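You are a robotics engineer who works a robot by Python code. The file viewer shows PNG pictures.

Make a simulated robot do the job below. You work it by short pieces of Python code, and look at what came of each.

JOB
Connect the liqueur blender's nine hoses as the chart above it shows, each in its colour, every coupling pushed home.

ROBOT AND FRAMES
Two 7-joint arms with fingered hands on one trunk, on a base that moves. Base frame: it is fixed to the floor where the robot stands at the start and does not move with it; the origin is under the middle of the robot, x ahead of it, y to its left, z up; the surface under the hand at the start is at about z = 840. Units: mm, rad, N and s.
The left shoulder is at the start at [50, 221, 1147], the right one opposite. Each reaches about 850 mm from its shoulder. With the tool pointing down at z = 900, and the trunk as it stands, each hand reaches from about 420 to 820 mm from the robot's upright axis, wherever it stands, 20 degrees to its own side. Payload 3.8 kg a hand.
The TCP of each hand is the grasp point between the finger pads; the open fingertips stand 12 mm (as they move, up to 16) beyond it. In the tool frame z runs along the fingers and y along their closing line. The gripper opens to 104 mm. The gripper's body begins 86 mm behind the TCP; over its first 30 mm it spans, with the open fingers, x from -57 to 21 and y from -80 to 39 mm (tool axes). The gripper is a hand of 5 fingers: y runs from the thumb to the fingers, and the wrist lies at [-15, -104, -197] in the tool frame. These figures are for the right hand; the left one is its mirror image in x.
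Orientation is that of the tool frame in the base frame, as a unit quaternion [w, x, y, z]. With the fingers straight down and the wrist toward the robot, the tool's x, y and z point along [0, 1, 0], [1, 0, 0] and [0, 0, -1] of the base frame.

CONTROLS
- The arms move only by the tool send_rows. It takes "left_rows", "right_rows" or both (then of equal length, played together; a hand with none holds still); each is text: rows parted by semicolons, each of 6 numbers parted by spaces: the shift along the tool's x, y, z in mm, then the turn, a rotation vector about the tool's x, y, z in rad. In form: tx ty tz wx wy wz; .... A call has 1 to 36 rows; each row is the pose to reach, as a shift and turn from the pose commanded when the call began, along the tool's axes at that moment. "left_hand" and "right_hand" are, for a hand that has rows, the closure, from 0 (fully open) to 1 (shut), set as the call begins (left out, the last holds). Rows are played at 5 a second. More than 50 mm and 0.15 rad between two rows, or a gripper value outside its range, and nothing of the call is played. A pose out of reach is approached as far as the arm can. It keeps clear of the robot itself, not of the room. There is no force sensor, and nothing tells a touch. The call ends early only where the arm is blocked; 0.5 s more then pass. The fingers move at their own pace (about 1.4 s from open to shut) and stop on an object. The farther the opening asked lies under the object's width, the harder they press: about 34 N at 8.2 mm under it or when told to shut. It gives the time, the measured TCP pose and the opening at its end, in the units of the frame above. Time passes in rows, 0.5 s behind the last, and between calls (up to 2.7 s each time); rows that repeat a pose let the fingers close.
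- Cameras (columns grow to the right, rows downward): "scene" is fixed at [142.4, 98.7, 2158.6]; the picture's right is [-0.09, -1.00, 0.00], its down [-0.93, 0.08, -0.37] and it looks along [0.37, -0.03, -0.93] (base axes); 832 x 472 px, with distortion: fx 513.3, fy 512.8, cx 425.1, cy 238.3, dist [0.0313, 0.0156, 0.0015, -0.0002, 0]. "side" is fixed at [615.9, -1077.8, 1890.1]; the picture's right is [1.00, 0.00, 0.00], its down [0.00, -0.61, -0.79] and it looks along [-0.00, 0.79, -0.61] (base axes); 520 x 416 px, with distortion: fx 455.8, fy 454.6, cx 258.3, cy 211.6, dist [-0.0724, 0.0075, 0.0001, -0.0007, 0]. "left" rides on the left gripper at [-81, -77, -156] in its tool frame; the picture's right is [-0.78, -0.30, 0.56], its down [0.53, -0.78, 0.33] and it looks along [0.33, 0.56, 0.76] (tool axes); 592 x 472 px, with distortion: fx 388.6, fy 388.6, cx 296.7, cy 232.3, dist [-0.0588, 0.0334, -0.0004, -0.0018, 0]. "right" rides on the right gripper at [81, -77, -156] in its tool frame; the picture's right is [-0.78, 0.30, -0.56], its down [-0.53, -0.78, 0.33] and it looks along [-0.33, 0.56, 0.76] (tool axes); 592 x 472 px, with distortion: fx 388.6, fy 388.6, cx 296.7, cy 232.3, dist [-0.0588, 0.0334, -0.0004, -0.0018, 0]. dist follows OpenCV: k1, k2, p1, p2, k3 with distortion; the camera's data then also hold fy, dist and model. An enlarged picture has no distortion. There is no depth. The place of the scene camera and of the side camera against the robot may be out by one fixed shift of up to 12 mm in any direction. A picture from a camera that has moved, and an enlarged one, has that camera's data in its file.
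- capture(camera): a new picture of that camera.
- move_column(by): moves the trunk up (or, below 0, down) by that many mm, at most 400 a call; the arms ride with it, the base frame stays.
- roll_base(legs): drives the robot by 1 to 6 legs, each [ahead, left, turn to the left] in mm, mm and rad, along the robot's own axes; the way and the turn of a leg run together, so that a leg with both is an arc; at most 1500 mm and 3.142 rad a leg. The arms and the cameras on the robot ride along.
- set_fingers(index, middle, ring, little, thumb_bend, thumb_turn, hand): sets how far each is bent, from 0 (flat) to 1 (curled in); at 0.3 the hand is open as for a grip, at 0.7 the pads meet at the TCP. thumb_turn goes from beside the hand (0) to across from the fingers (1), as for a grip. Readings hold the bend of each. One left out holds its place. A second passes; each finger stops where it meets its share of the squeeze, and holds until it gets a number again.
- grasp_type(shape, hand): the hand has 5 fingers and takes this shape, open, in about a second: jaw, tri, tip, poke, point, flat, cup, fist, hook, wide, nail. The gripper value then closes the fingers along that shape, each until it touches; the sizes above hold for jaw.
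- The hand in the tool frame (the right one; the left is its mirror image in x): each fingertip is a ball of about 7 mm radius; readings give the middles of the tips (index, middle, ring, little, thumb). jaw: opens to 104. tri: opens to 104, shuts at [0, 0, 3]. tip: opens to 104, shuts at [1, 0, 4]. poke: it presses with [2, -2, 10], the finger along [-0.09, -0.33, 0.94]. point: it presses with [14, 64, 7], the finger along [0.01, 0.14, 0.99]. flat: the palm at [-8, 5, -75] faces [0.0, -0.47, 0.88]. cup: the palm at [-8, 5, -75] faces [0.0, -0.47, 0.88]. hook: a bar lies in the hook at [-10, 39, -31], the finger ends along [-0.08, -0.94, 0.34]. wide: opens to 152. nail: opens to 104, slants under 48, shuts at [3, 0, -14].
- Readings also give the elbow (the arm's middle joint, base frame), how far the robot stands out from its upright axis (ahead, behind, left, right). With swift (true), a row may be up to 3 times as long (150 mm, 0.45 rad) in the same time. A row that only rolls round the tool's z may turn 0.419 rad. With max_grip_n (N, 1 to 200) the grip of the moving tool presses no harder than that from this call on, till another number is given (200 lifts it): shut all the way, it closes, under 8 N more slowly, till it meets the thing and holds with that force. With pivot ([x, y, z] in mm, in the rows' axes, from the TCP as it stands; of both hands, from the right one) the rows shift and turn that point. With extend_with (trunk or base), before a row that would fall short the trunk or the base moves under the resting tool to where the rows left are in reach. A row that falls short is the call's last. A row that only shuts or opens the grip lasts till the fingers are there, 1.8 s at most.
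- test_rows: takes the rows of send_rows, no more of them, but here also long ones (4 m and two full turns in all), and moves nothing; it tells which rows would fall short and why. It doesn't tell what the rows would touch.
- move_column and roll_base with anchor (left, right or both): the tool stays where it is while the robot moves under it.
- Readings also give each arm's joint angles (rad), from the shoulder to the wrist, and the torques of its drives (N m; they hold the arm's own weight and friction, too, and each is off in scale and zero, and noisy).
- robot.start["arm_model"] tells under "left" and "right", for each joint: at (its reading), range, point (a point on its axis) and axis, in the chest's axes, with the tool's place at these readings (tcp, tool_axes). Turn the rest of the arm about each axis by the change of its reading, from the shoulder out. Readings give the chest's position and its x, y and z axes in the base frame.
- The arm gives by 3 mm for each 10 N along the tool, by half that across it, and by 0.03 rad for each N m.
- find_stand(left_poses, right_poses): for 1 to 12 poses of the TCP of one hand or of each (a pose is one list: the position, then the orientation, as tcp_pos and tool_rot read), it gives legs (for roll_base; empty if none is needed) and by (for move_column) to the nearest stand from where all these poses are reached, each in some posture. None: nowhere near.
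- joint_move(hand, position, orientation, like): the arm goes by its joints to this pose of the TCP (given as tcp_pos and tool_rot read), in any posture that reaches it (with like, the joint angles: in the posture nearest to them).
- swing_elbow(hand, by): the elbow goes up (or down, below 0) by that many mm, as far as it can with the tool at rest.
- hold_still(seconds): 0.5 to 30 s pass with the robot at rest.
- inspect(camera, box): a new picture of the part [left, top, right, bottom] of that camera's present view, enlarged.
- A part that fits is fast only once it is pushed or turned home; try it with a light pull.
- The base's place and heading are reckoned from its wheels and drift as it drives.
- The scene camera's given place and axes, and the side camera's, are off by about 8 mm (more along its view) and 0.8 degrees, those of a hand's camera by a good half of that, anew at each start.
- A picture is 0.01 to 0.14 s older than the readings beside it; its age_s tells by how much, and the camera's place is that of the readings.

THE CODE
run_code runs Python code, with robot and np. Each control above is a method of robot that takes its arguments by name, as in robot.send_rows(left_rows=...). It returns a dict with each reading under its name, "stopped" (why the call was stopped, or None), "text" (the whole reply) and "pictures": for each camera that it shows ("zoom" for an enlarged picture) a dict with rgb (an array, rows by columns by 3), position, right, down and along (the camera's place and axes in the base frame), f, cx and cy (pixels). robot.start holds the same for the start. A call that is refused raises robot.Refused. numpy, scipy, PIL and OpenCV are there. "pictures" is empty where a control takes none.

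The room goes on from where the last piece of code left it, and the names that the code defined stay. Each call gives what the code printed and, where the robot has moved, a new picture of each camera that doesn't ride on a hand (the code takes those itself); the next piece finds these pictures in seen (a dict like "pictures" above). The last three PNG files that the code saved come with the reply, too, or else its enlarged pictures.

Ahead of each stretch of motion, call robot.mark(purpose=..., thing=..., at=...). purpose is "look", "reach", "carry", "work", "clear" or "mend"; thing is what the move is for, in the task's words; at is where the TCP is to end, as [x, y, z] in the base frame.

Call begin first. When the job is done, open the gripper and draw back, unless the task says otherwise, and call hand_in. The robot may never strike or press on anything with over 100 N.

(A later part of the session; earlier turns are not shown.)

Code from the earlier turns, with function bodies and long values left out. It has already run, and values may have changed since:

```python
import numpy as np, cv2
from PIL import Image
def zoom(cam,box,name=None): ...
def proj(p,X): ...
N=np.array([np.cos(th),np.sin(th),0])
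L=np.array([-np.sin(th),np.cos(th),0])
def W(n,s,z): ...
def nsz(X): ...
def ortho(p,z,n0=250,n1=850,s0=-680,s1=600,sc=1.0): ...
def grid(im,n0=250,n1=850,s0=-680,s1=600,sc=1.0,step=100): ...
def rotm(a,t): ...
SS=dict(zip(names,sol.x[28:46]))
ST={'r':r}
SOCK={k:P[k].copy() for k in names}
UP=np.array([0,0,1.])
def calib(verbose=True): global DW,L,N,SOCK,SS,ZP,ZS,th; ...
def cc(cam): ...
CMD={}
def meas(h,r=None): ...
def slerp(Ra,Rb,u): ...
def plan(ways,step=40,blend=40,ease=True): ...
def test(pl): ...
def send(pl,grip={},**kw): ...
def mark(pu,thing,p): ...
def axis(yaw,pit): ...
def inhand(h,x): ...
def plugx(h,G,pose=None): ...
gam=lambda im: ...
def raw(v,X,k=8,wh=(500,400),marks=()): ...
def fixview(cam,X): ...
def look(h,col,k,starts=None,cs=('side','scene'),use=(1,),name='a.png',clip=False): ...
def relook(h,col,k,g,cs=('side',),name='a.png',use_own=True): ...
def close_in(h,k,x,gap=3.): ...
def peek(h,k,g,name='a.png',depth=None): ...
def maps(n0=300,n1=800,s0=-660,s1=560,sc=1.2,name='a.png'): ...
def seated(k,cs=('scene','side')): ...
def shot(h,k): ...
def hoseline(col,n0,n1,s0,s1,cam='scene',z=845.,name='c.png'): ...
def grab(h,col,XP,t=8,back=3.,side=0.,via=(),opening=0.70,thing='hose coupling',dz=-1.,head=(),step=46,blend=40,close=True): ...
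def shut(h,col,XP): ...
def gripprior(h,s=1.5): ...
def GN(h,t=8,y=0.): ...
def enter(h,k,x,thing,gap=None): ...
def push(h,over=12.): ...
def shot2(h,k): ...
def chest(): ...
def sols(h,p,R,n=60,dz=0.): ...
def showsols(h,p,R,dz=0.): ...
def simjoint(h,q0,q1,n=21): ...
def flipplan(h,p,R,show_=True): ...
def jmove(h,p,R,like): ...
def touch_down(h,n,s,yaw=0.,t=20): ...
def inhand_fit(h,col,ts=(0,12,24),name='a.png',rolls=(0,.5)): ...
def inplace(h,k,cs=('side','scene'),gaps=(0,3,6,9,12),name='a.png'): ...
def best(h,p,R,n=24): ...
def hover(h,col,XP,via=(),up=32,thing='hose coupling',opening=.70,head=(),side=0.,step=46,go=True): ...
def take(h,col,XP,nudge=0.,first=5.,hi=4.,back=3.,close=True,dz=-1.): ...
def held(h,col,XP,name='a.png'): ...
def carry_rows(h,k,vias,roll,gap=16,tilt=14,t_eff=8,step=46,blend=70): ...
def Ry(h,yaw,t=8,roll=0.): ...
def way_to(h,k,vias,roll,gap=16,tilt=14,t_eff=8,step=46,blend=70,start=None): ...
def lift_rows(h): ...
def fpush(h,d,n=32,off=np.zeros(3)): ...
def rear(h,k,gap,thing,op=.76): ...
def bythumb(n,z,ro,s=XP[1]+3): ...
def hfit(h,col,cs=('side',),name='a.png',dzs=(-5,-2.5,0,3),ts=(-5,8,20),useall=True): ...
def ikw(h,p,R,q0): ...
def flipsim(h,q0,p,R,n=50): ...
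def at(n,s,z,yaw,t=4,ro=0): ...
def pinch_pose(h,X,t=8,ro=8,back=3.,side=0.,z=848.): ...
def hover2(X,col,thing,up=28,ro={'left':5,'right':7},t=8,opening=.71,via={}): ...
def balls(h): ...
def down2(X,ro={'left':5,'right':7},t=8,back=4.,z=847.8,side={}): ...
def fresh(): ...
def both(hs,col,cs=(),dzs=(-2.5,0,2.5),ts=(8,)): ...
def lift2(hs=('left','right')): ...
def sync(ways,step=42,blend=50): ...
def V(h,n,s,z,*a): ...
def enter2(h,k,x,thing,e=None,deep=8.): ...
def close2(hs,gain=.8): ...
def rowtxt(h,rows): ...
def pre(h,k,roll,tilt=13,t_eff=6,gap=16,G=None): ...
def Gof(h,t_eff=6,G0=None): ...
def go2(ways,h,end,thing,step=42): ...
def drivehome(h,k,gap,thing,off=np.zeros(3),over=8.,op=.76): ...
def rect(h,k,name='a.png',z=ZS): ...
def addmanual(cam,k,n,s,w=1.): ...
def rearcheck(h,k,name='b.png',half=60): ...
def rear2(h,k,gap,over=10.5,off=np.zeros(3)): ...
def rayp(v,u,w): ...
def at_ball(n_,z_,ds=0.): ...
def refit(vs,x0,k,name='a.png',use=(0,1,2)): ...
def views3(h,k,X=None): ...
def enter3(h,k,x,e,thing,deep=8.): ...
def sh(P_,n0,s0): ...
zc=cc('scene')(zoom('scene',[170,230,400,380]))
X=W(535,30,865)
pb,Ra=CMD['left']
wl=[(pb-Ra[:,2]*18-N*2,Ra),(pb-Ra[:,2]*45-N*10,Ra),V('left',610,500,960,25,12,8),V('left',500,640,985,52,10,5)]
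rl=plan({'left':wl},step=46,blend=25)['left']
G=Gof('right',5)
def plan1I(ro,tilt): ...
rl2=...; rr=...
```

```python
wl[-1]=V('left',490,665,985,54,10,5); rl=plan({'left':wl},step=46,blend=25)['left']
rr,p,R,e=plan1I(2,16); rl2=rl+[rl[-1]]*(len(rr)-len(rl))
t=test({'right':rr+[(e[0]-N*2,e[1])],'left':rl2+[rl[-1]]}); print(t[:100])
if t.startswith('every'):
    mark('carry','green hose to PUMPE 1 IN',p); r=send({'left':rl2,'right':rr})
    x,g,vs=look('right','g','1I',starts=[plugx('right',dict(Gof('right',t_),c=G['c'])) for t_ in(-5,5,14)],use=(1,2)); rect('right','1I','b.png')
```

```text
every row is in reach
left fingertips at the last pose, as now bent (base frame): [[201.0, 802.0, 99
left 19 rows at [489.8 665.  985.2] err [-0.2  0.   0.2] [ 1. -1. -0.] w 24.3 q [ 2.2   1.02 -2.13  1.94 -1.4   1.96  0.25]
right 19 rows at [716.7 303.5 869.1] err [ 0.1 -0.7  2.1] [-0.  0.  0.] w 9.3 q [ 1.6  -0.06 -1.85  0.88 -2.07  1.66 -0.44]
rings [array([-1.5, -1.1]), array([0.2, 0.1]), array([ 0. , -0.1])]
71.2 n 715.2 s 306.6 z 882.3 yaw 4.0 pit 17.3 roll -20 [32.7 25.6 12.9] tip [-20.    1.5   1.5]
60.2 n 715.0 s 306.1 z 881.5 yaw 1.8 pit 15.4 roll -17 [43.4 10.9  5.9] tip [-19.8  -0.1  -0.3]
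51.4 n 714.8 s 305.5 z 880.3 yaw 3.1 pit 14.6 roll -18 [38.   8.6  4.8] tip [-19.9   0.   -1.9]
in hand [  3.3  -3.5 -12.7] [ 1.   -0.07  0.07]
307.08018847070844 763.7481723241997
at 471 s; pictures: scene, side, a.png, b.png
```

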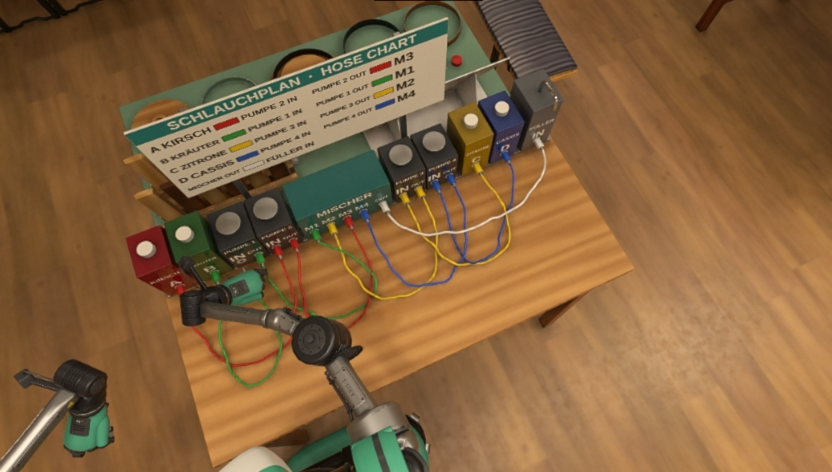

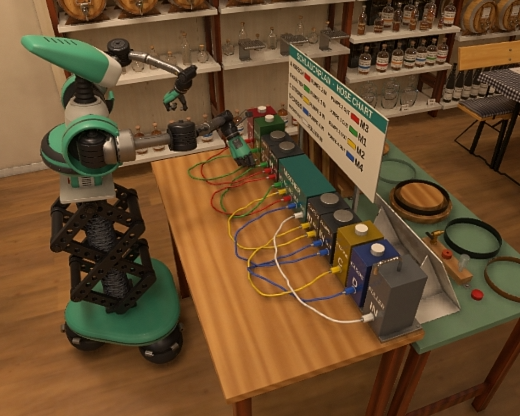

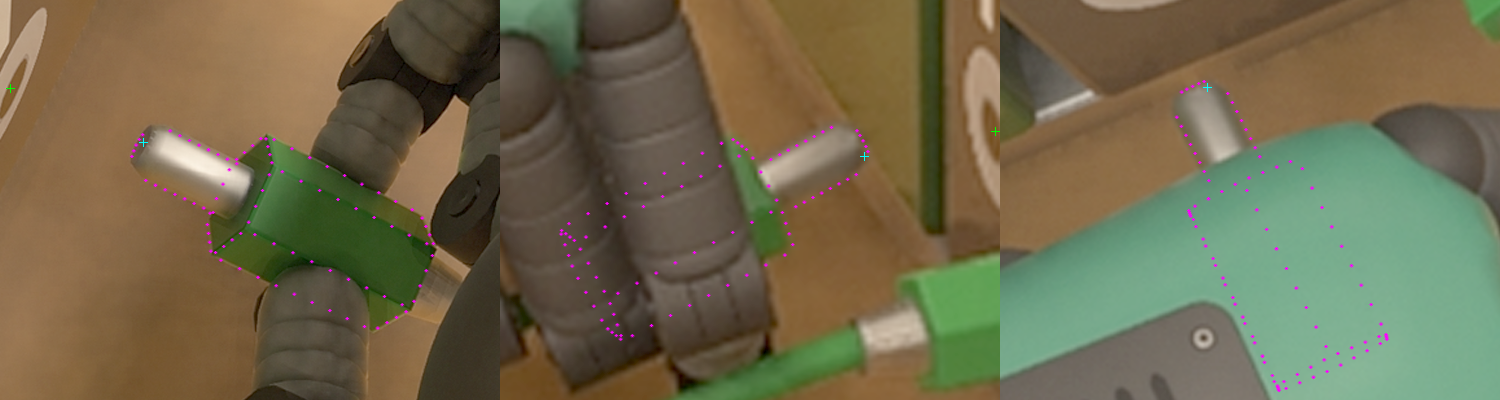

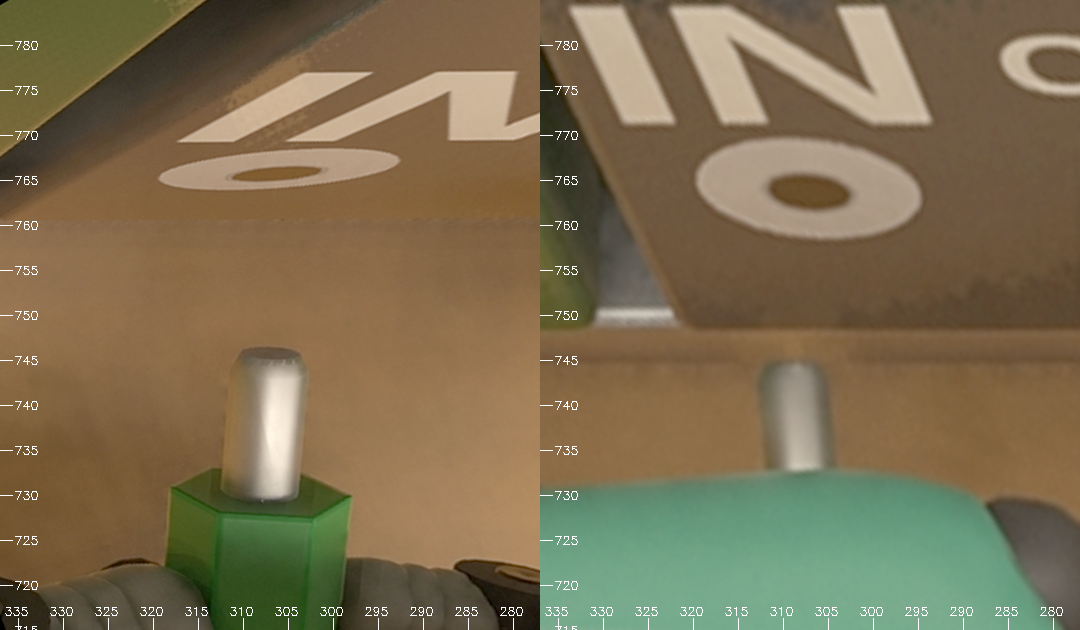

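```python
pb,Ra=CMD['right']; p1=pb+N*16-L*1.4-UP*1.8
mark('work','green hose into PUMPE 1 IN',p1)
send({'right':[(pb+N*9-L*.9-UP*1.2,Ra),(p1,Ra)]})
vs=views3('right','1I'); x=refit(vs,plugx('right',g),'1I'); rect('right','1I','b.png')
```

```text
right 2 rows at [730.  304.4 867.8] err [-2.6  1.5  2.6] [-2. -1. -4.] w 8.4 q [ 1.56 -0.12 -1.81  0.74 -2.12  1.63 -0.51]
[array([-1.1, -1.1]), array([0.1, 0.2]), array([ 0. , -0.1])]
n 728.5 s 307.3 z 881.5 yaw 1.9 pit 14.6 roll -17 [38.8 25.5 17.9] tip [-6.2  1.2 -0.6]
n 728.6 s 307.2 z 881.3 yaw 2.2 pit 15.1 roll -17 [41.6 25.3 12.2] tip [-6.2  1.3 -0.6]
n 728.6 s 307.3 z 881.5 yaw 2.1 pit 14.8 roll -17 [38.7 26.1 13.7] tip [-6.2  1.3 -0.6]
307.08018847070844 763.7481723241997
at 472 s; pictures: scene, side, a.png, b.png
```

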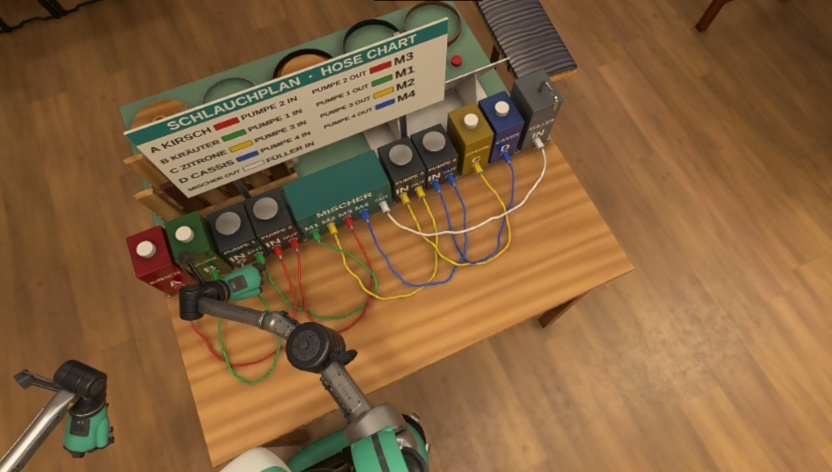

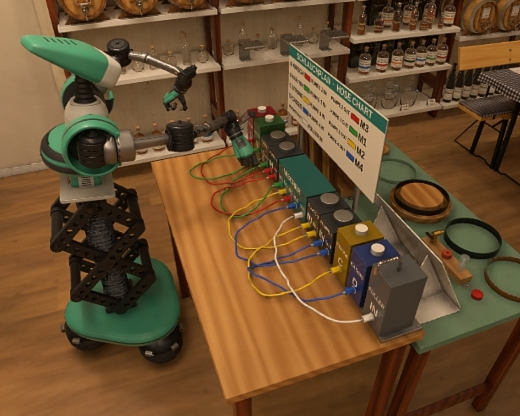

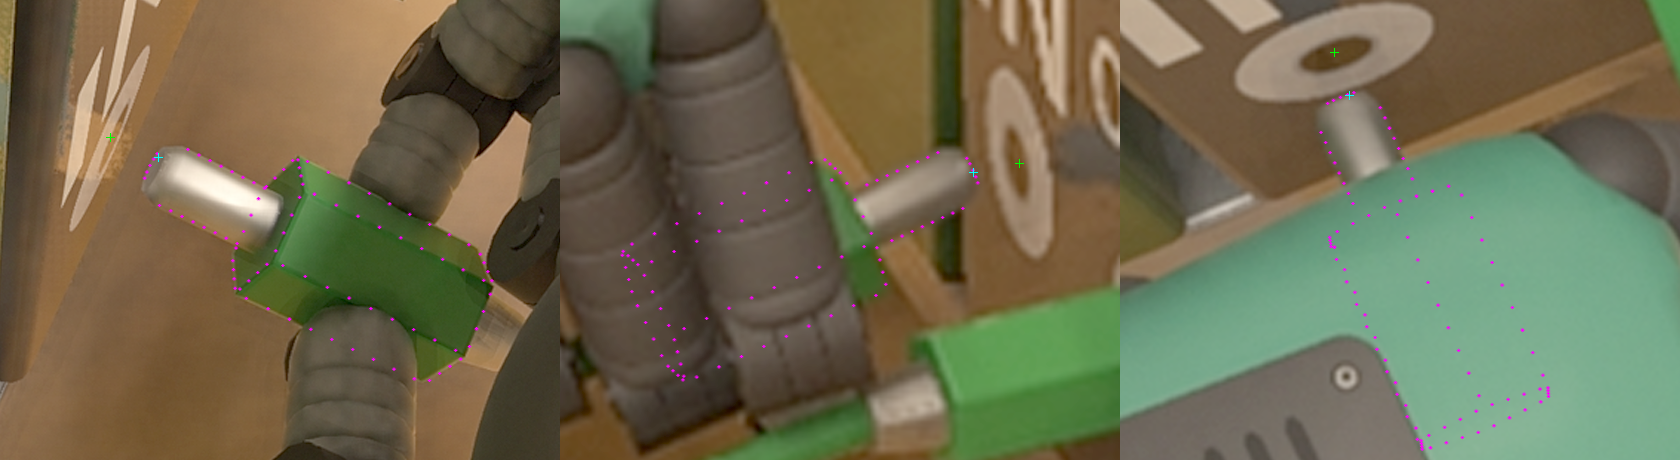

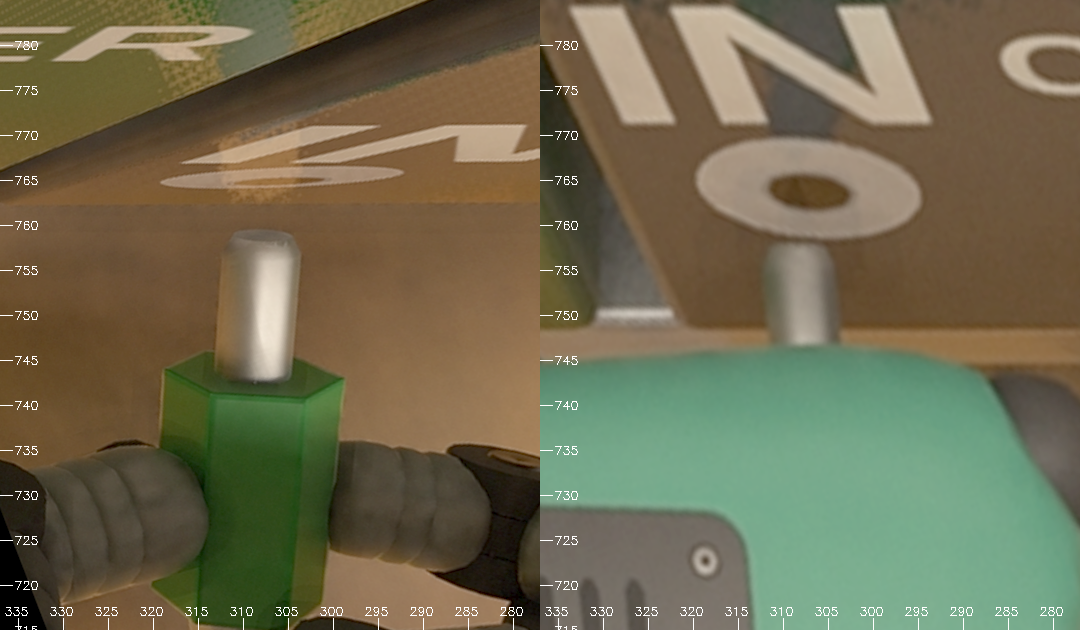

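```python
X=W(728,272,897)
zz=cc('right')(robot.inspect(camera='right',box=[220,100,440,300])['pictures']['zoom'])
ims=[raw(zz,X,k=9,wh=(620,600))]+[raw(fixview(c,X),X,k=9,wh=(620,600)) for c in('side','scene')]
Image.fromarray(np.hstack(ims)).save('a.png')
print(ST['r']['right_fingertips'],ST['r']['right_bend'],ST['r']['right_joint torques'],SS['1O'],np.round(balls('right'),1))
```

```text
[[3.0, 10.1, -12.1], [-7.6, -3.1, -53.1], [-25.3, -5.2, -60.7], [-35.9, -7.2, -67.7], [2.9, -16.8, -13.7]] [0.74, 0.97, 0.99, 1.0, 0.5, 1.0] [16.1, 0.95, 3.16, -2.33, -1.56, -0.16, -0.09] 260.9081447818355 [[728.5 293.9 879.8]
 [727.7 320.7 882.2]]
at 472 s; pictures: a.png
```

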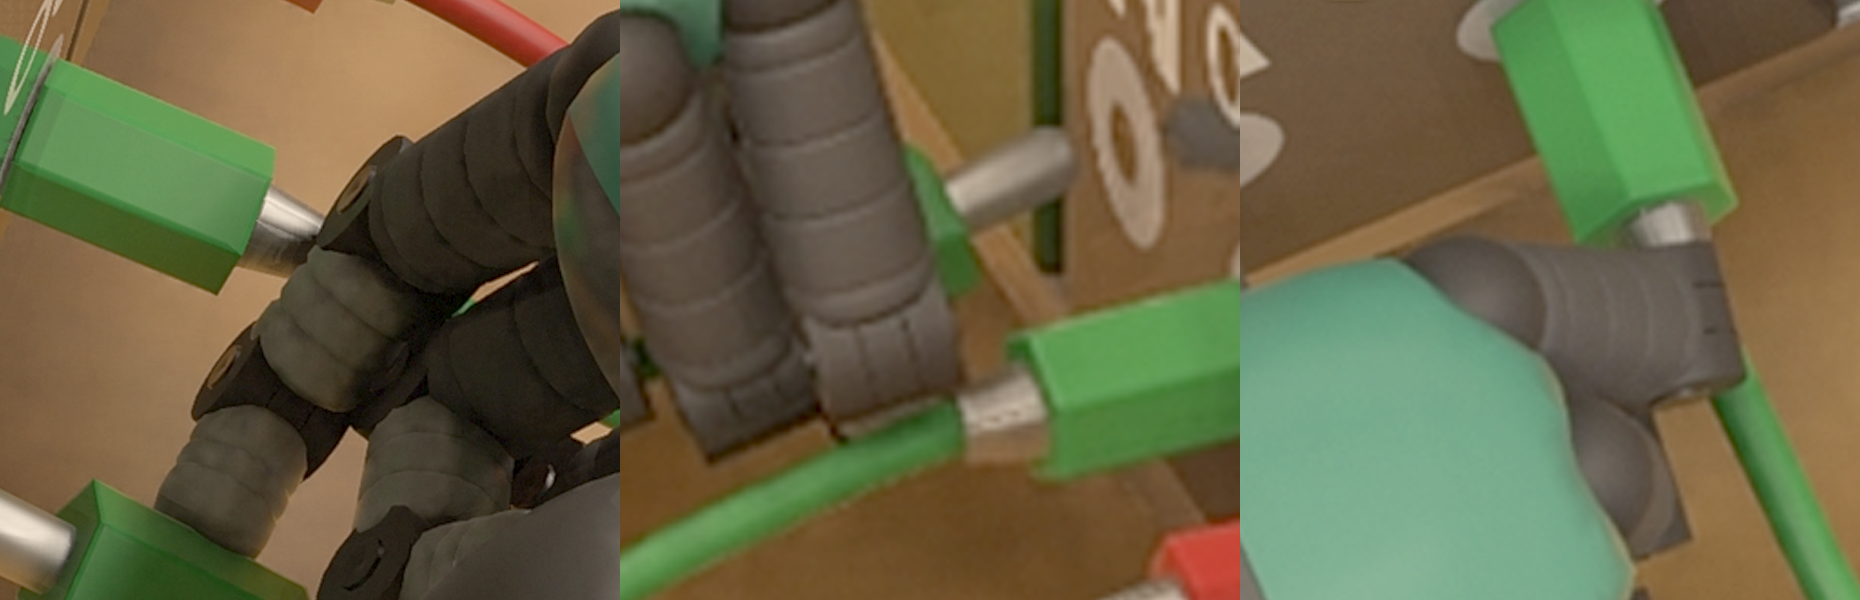

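```python
pb,Ra=CMD['right']; cw=W(*x[:3]); ax=axis(x[3],x[4])
Q=rotm(ax,np.radians(-4.5)); pip=np.array([3,38,-39.]); print('PIP dz',nsz(Q@(pb+Ra@pip-cw)-(pb+Ra@pip-cw)).round(1))
p1=cw+Q@(pb-cw)+N*2.6-L*1.4-UP*.2; R1=Q@Ra
t=test({'right':[(p1,R1),(p1+N*10,R1)]}); print(t[:200])
if t.startswith('every') and nsz(Q@(pb+Ra@pip-cw)-(pb+Ra@pip-cw))[2]>0:
    mark('work','green hose into PUMPE 1 IN',p1); g=inhand('right',x)
    send({'right':[((pb+p1)/2,slerp(Ra,R1,.6)),(p1,R1)]})
    vs=views3('right','1I'); x=refit(vs,plugx('right',g),'1I'); rect('right','1I','b.png')
```

```text
PIP dz [-0.9  1.8  3.2]
every row is in reach
right fingertips at the last pose, as now bent (base frame): [[590.0, 537.0, 880.0], [562.0, 542.0, 914.0], [544.0, 537.0, 914.0], [532.0, 535.0, 916.0], [581.0, 561.0, 880.0]]
right 2 rows at [734.9 300.7 866.8] err [-0.2  0.5  1.4] [-1. -3. -4.] w 6.4 q [ 1.51 -0.22 -1.78  0.56 -2.22  1.66 -0.58]
[None, array([0.1, 0.2]), array([ 0.1, -0.1])]
n 735.5 s 304.4 z 880.7 yaw 4.5 pit 17.3 roll -25 [37.5 22.9  9.1] tip [ 0.3 -0.5 -0.1]
n 734.1 s 304.6 z 880.9 yaw 3.3 pit 15.9 roll -25 [23.9 33.1 12.2] tip [-0.8 -0.8 -0.6]
n 735.5 s 304.3 z 880.5 yaw 4.5 pit 17.8 roll -25 [37.5 23.   7.6] tip [ 0.3 -0.6 -0. ]
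307.08018847070844 763.7481723241997
at 473 s; pictures: scene, side, a.png, b.png
```

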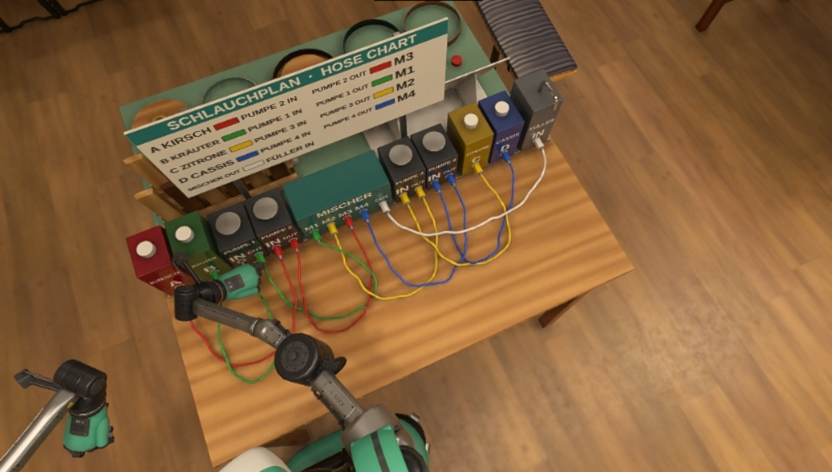

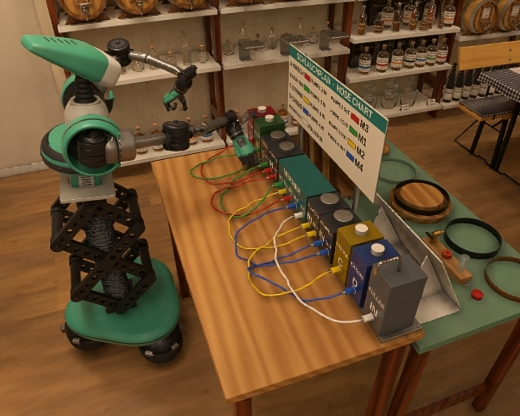

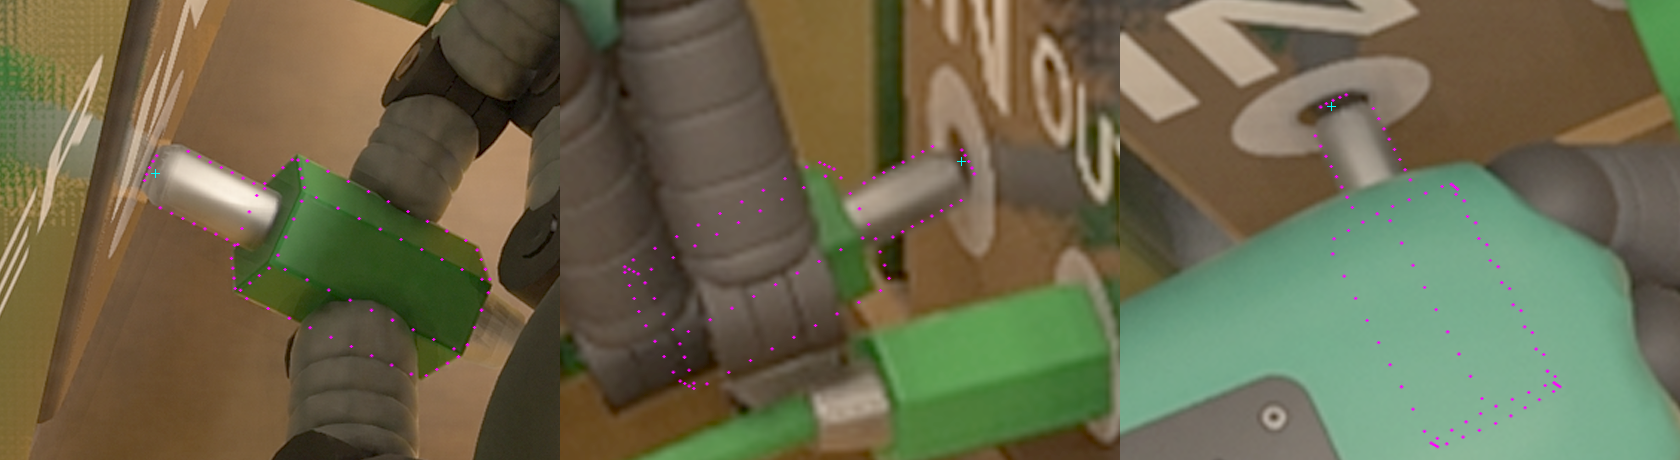

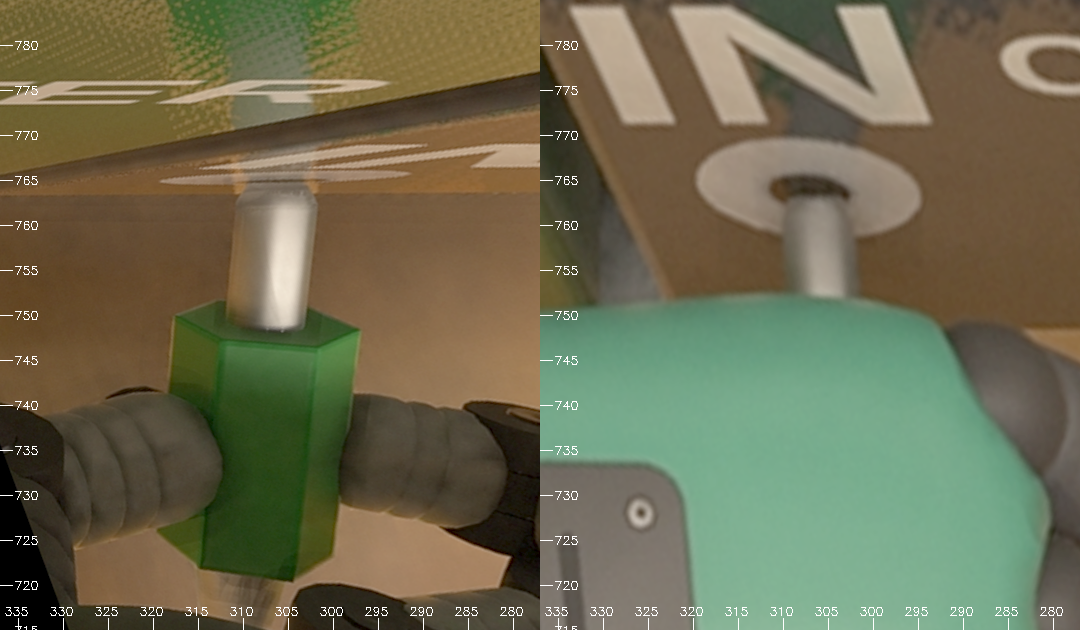

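```python
print(ST['r']['right_fingertips'])
pb,Ra=CMD['right']; x[3]=np.radians(3.5); x[4]=np.radians(16); a0=axis(x[3],x[4]); cw=W(734.5,304.6,880.8); p1=pb+L*.5+UP*.2
rows=[]
for d,u,ro in[(3.4,.04,0),(5.3,.35,0),(6.6,.72,1.5),(8.2,1.,3.5)]:
    Q=rotm(N,np.radians(ro)); sft=N*d+(a0-axis(x[3]*(1-u),x[4]*(1-u)))*30
    rows.append((cw+Q@(p1-cw)+sft,Q@Ra))
print(nsz(rows[-1][1][:,1]).round(3),nsz(rows[-1][0]).round(1))
t=test({'right':rows+[(rows[-1][0]+N*17,rows[-1][1])]}); print(t[:200])
if t.startswith('every') or 'row 5' in t[:60]:
    mark('work','green hose into PUMPE 1 IN',rows[-1][0]); r=send({'right':rows}); print(r['right_fingertips'])
    rect('right','1I','a.png'); rearcheck('right','1I')
```

```text
[[3.1, 9.9, -12.6], [-8.4, -3.6, -56.8], [-24.8, -5.3, -62.9], [-37.7, -6.1, -68.7], [3.5, -15.1, -14.0]]
[-0.01  -1.    -0.019] [742.1 303.3 873.6]
every row is in reach
right fingertips at the last pose, as now bent (base frame): [[603.0, 544.0, 887.0], [574.0, 546.0, 925.0], [556.0, 542.0, 925.0], [543.0, 538.0, 926.0], [594.0, 567.0, 889.0]]
right 4 rows at [737.1 303.6 874.2] err [-5.   0.3  0.6] [-2. -2. -7.] w 6.4 q [ 1.53 -0.19 -1.75  0.6  -2.2   1.64 -0.57]
[[3.1, 9.9, -12.6], [-8.4, -3.6, -56.8], [-24.8, -5.3, -62.9], [-35.6, -6.3, -69.3], [3.5, -15.1, -14.0]]
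307.08018847070844 763.7481723241997
at 474 s; pictures: scene, side, a.png, b.png
```

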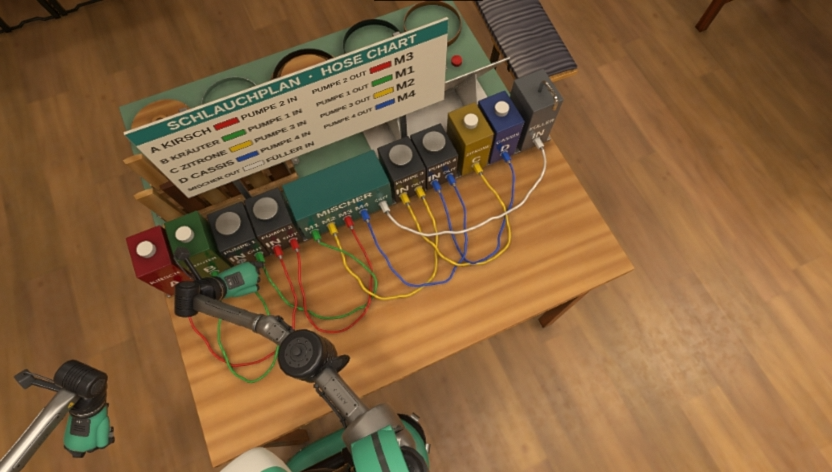

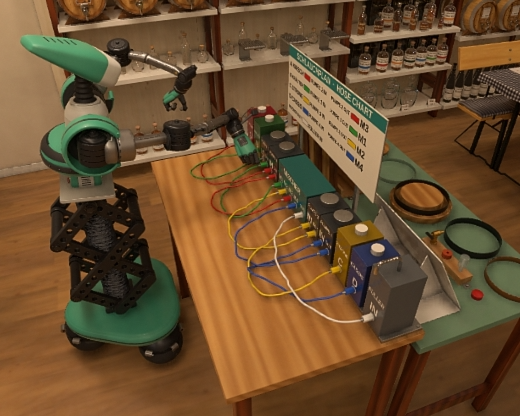

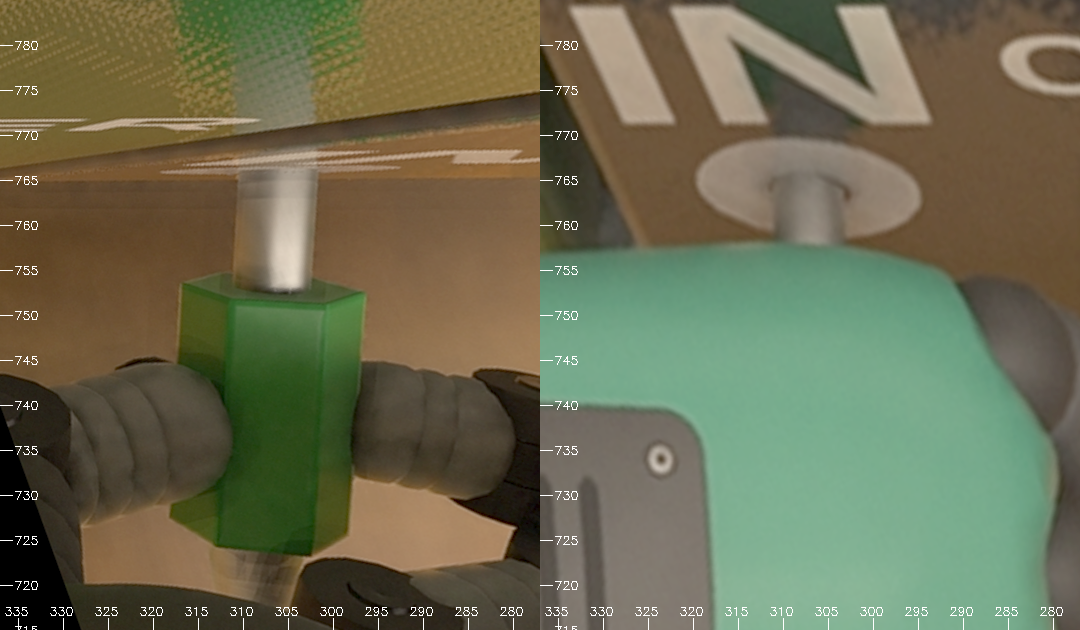

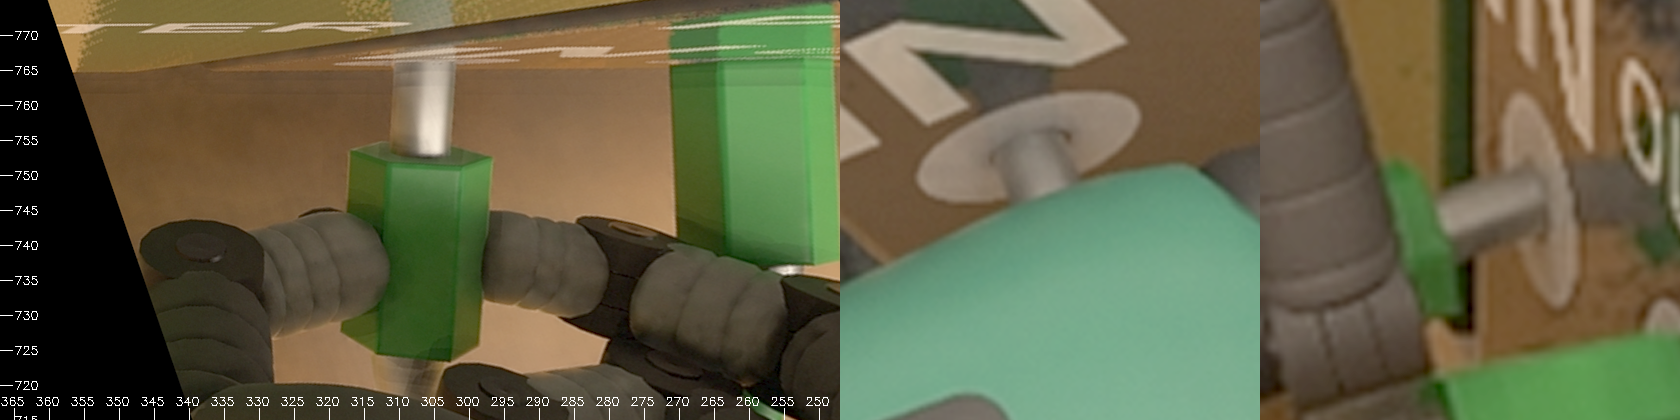

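```python
print(ST['r']['right_joint torques'],ST['r']['right_joint angles'],ST['r']['trunk travel left (down, up)'],ST['r']['chest position'])
X=W(735,270,902)
zz=cc('right')(robot.inspect(camera='right',box=[220,100,440,300])['pictures']['zoom'])
ims=[raw(zz,X,k=9,wh=(620,500))]+[raw(fixview(c,X),X,k=9,wh=(620,500)) for c in('side','scene')]
X2=W(735,362,900); zz2=cc('right')(robot.inspect(camera='right',box=[100,280,340,472])['pictures']['zoom'])
ims2=[raw(zz2,X2,k=7,wh=(620,500))]+[raw(fixview(c,W(740,380,1030)),W(740,380,1030),k=3.5,wh=(620,500)) for c in('side','scene')]
Image.fromarray(np.vstack([np.hstack(ims),np.hstack(ims2)])).save('a.png')
```

```text
[20.41, 1.1, 3.54, -2.09, -2.43, -0.8, 0.12] [1.529, -0.188, -1.747, 0.599, -2.197, 1.641, -0.574] [-247.0, 210.0] [-32.3, 342.6, 1175.5]
at 474 s; pictures: a.png
```

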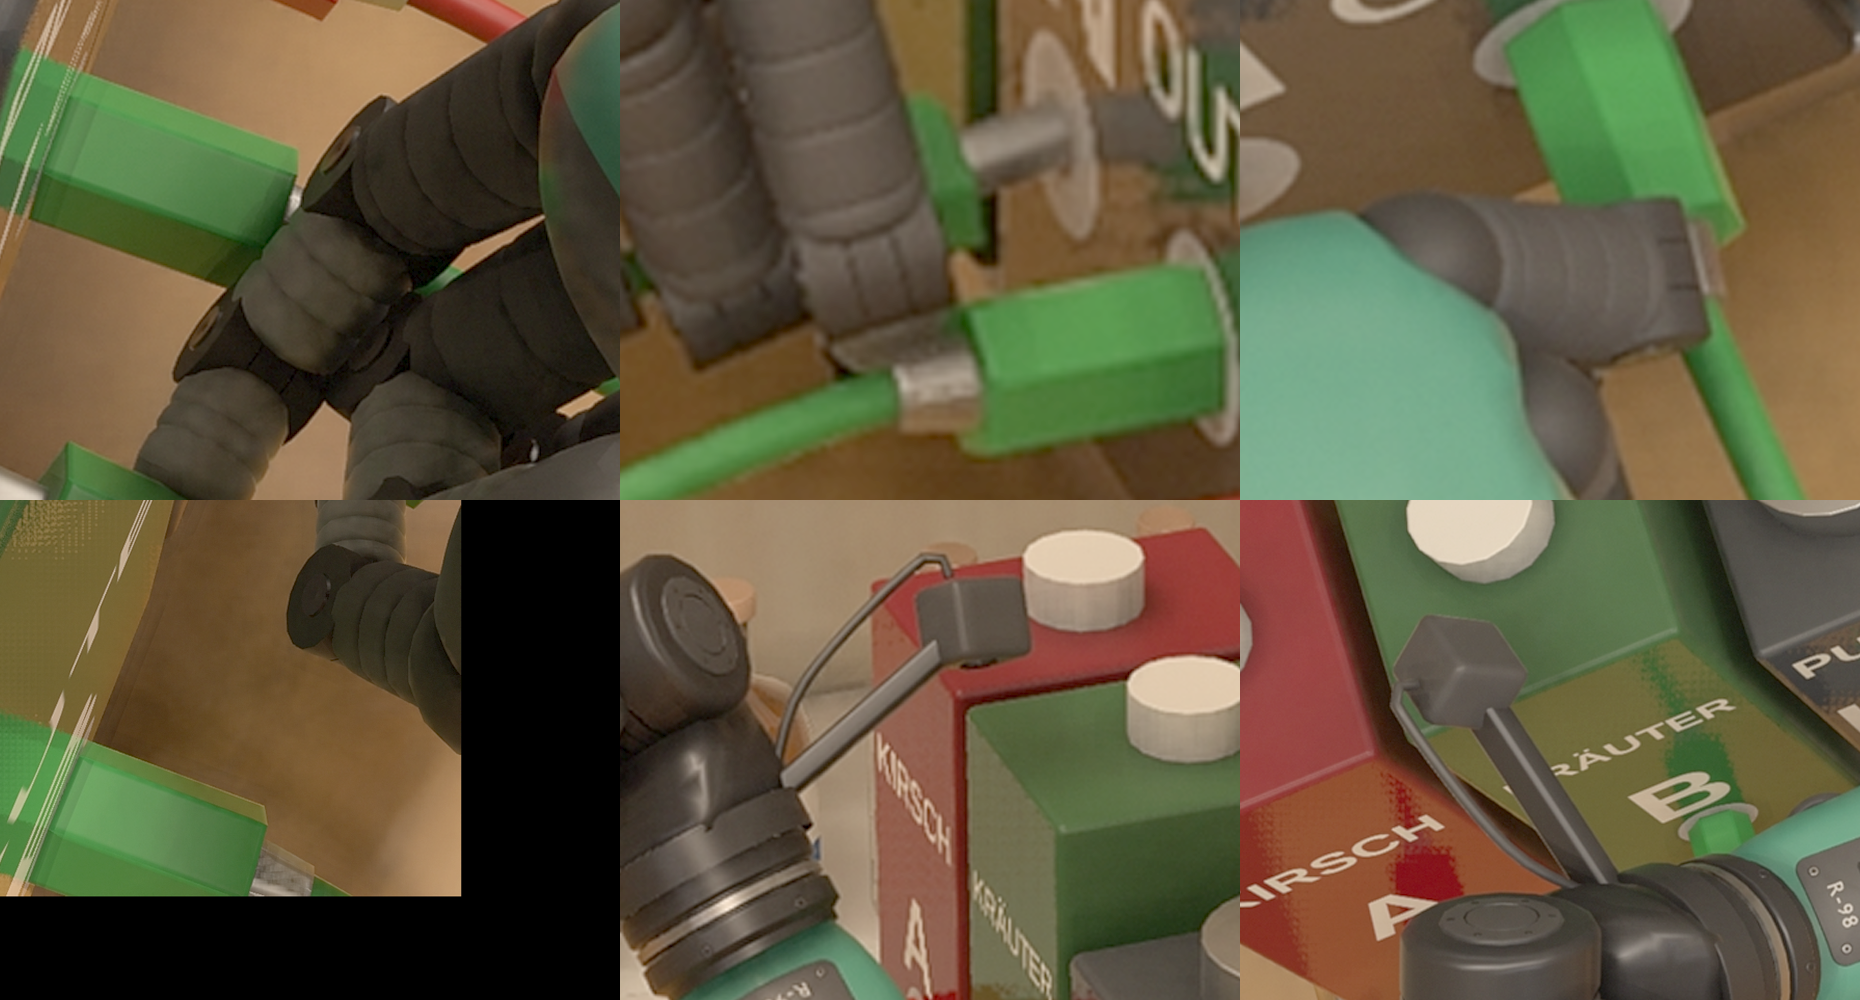

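```python
p,R=meas('right'); cen=proj(zz,X)[0]; sc=np.linalg.norm(np.diff(proj(zz,[X,X+zz['right']]),axis=0)); kk=9/sc
J={}
for nm,(u,w),xt in [('DIP',(208,332),11),('PIP',(338,157),12.5)]:
    uu,ww=cen+(np.array([u,w])-[310,250])/kk; o,d=rayp(zz,uu,ww); ot=R.T@(o-p); dt=R.T@d; q=ot+(xt-ot[0])/dt[0]*dt; q[0]=3.; J[nm]=q; print(nm,q.round(1),nsz(p+R@q).round(1))
for dro,dz in((0,0),(0,2),(-2,2),(-4,2)):
    Q=rotm(N,np.radians(dro)); c0=W(737,306.5,887)
    pts=[nsz(c0+Q@(p+R@(J['DIP']*(1-u)+J['PIP']*u)-c0)+UP*dz) for u in np.linspace(0,1,9)]
    print(dro,dz,min(np.hypot(q[1]-SS['1O'],q[2]-ZS) for q in pts).round(1),'minus 9.2 and ~8.3')
vs=views3('right','1I'); x=refit(vs,[736.5,306,887,np.radians(2),np.radians(5),np.radians(-22)],'1I')
```

```text
DIP [  3.   25.5 -14. ] [734.3 277.9 887.9]
PIP [  3.   41.2 -33. ] [727.2 262.  905.4]
0 0 11.4 minus 9.2 and ~8.3
0 2 12.7 minus 9.2 and ~8.3
-2 2 13.8 minus 9.2 and ~8.3
-4 2 14.8 minus 9.2 and ~8.3
[None, array([0.1, 0.1]), array([ 0.1, -0.1])]
n 737.3 s 306.2 z 885.6 yaw 1.6 pit 11.8 roll -20 [27.9 24.6  6.2] tip [ 2.9 -0.   2. ]
n 737.2 s 306.3 z 885.7 yaw 1.4 pit 11.0 roll -21 [22.1 25.7  7.1] tip [ 2.9 -0.   1.7]
n 737.2 s 306.5 z 886.1 yaw 1.0 pit 10.1 roll -19 [27.6 19.9  6.9] tip [ 3.  -0.1  1.7]
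at 474 s; pictures: a.png
```

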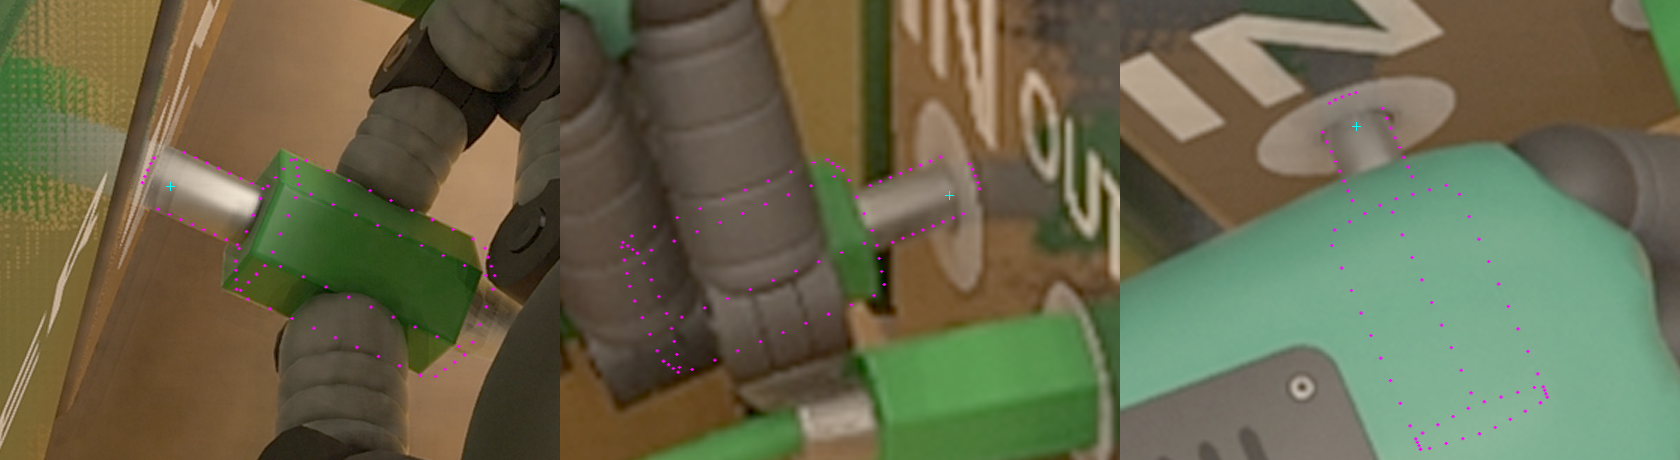

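```python
pb,Ra=CMD['right']; c0=W(737,306.3,886)
for dro in(-2,-1,0):
    Q=rotm(N,np.radians(dro)); p1=c0+Q@(pb-c0)+UP*4.0+L*.8; R1=Q@Ra
    rows=[(p1-N*1.5,R1)]+[(p1+N*d,R1) for d in(3,8,12.5,15)]
    t=test({'right':rows}); print(dro,t[:120])
    if t.startswith('every'): break
if t.startswith('every'):
    mark('work','green hose into PUMPE 1 IN',p1+N*8)
    r=send({'right':rows},{'right':1.0},max_grip_n=32); print(r['right_fingertips'],r['right_joint torques'])
    rearcheck('right','1I')
```

```text
-2 right hand would fall short: row 5 (row 5: joint 2 at its end (1 is at the shoulder); short by 4.0 mm and 0.0 rad; the l
-1 every row is in reach
right fingertips at the last pose, as now bent (base frame): [[601.0, 544.0, 891.0], [571.0, 547.0
right 5 rows at [751.3 303.2 877. ] err [-5.8 -0.8 -0.7] [ 0. -1. -0.] w 4.1 q [ 1.5  -0.4  -1.77  0.18 -2.19  1.53 -0.75]
[[3.1, 9.9, -12.6], [-8.6, -1.8, -58.1], [-25.4, -3.8, -64.9], [-36.7, -5.1, -70.4], [0.0, -13.1, -15.1]] [21.37, 1.0, -0.95, -2.25, -2.83, -2.18, 0.45]
at 475 s; pictures: scene, side, b.png
```

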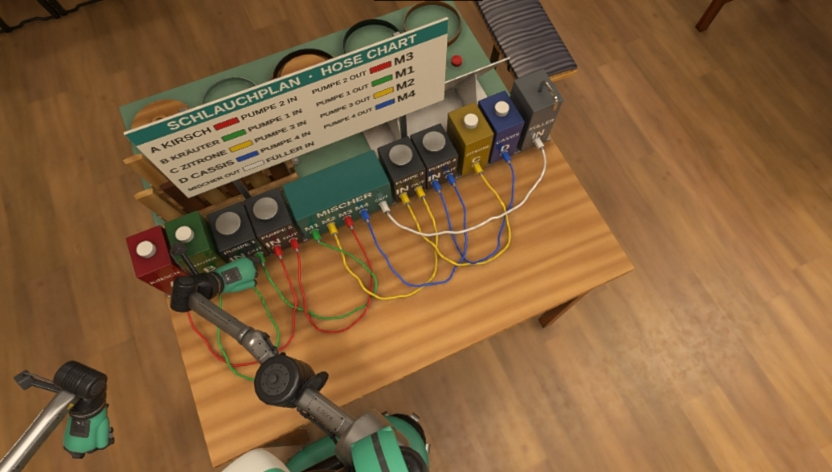

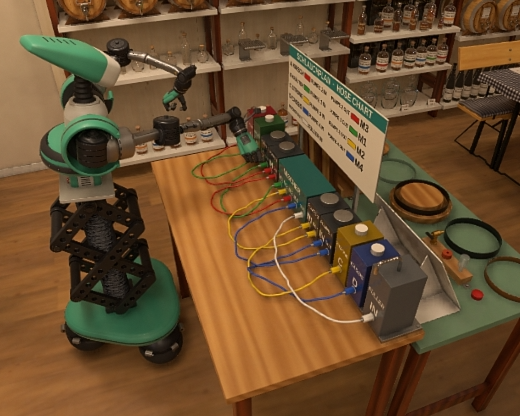

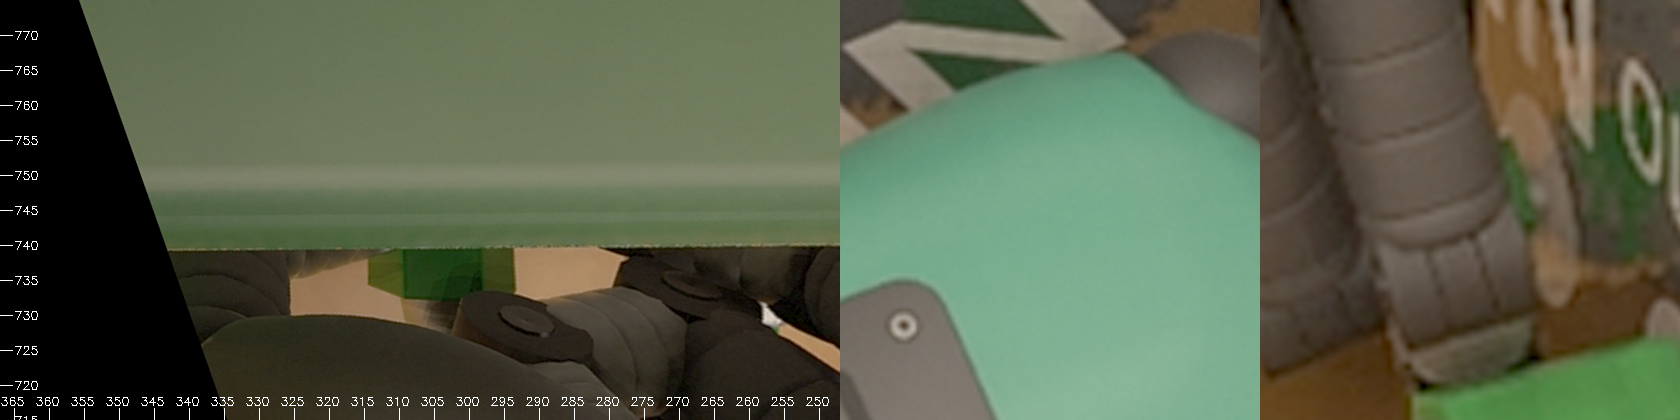

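```python
pb,Ra=CMD['right']; pm=meas('right')[0]; b=np.array([3.,-.7,-14.3])
pu=pm+N*2+L*3.0+UP*2.0; pr=SOCK['1I']-N*(28+4+8.5)-Ra@b+UP*1.0+L*.3
print(nsz(pu).round(1),nsz(pr).round(1))
mark('work','green hose into PUMPE 1 IN',pr+N*6)
r=send({'right':[(pu-L*1.5-UP*1,Ra),(pu,Ra),(pu,Ra),((pu+pr)/2+UP*1,Ra),(pr,Ra)]},{'right':.80},max_grip_n=10)
print(r['right_fingertips'],np.round(balls('right'),1)); rearcheck('right','1I')
```

```text
[753.3 306.2 879. ] [725.6 306.7 876.3]
right 5 rows at [725.5 307.6 877.3] err [-0.1  0.9  1. ] [ 3. -4.  3.] w 23.3 q [ 1.52 -0.13 -1.7   0.74 -2.26  1.71 -0.52]
[[2.5, 19.0, -13.7], [-8.4, -3.9, -47.6], [-25.8, -7.5, -56.8], [-36.2, -8.5, -61.8], [1.0, -17.9, -15.4]] [[722.7 288.5 890.9]
 [721.  325.4 892.1]]
at 477 s; pictures: scene, side, b.png
```

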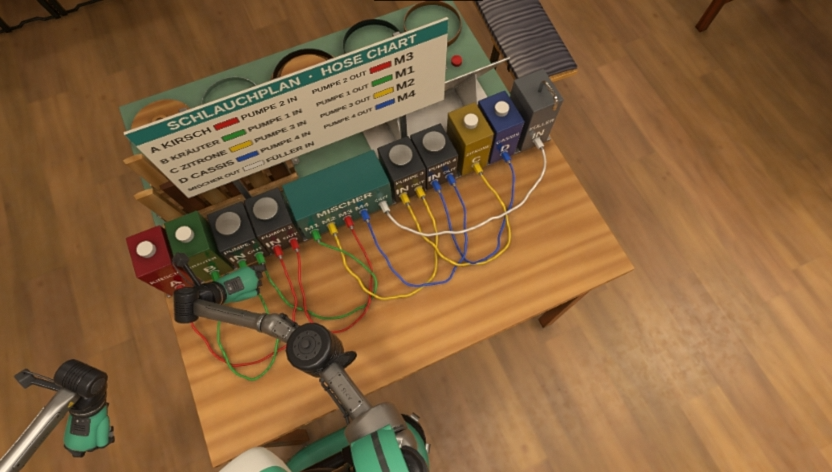

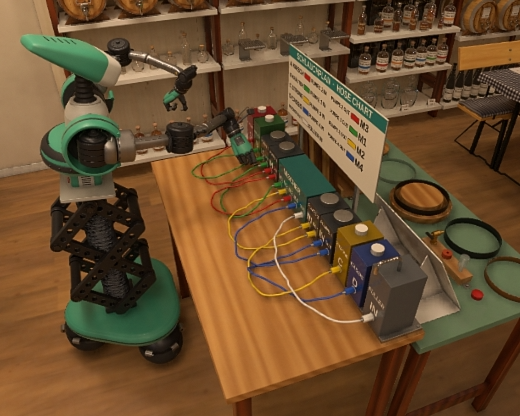

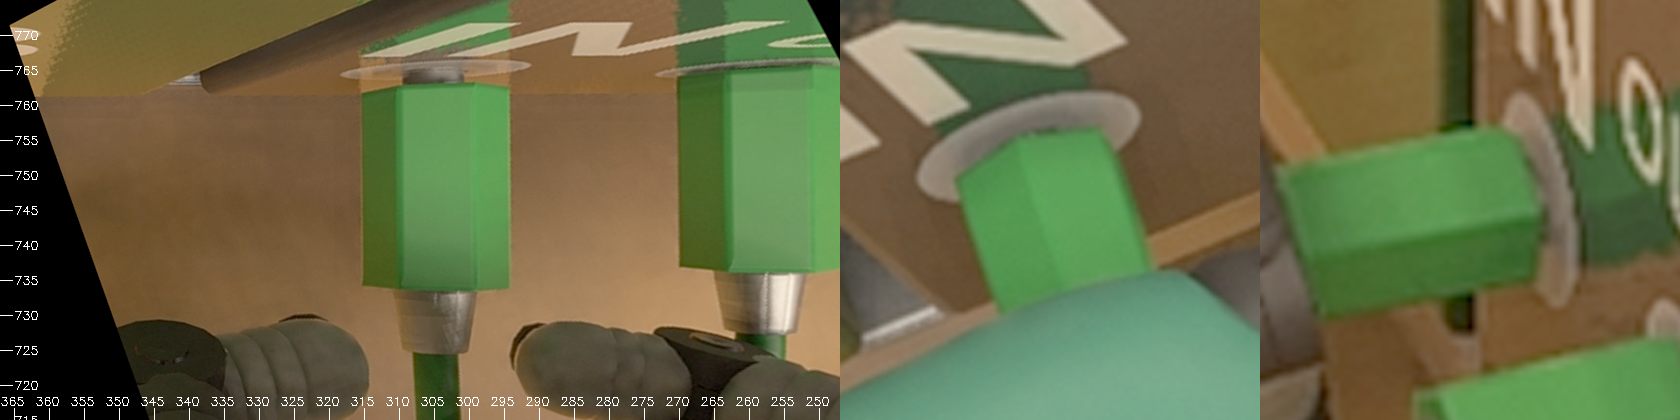

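```python
mark('work','green hose into PUMPE 1 IN',CMD['right'][0]+N*9)
r=rear2('right','1I',4,over=12,off=-UP*1.+N*1.); print(np.round(balls('right'),1)); rearcheck('right','1I')
```

```text
right 5 rows at [734.7 306.  876.4] err [-6.9 -0.7  1.1] [ 3.  2. -2.] w 7.9 q [ 1.51 -0.21 -1.7   0.56 -2.26  1.66 -0.6 ]
[[4.0, 11.0, -13.2], [-8.5, -3.7, -52.3], [-25.3, -7.4, -59.7], [-35.6, -7.8, -66.2], [-0.4, -10.4, -16.7]] [21.75, -0.51, 3.79, -0.83, -3.28, -3.07, 0.37]
[[733.5 295.  890.1]
 [728.4 316.4 891.9]]
at 479 s; pictures: scene, side, b.png
```

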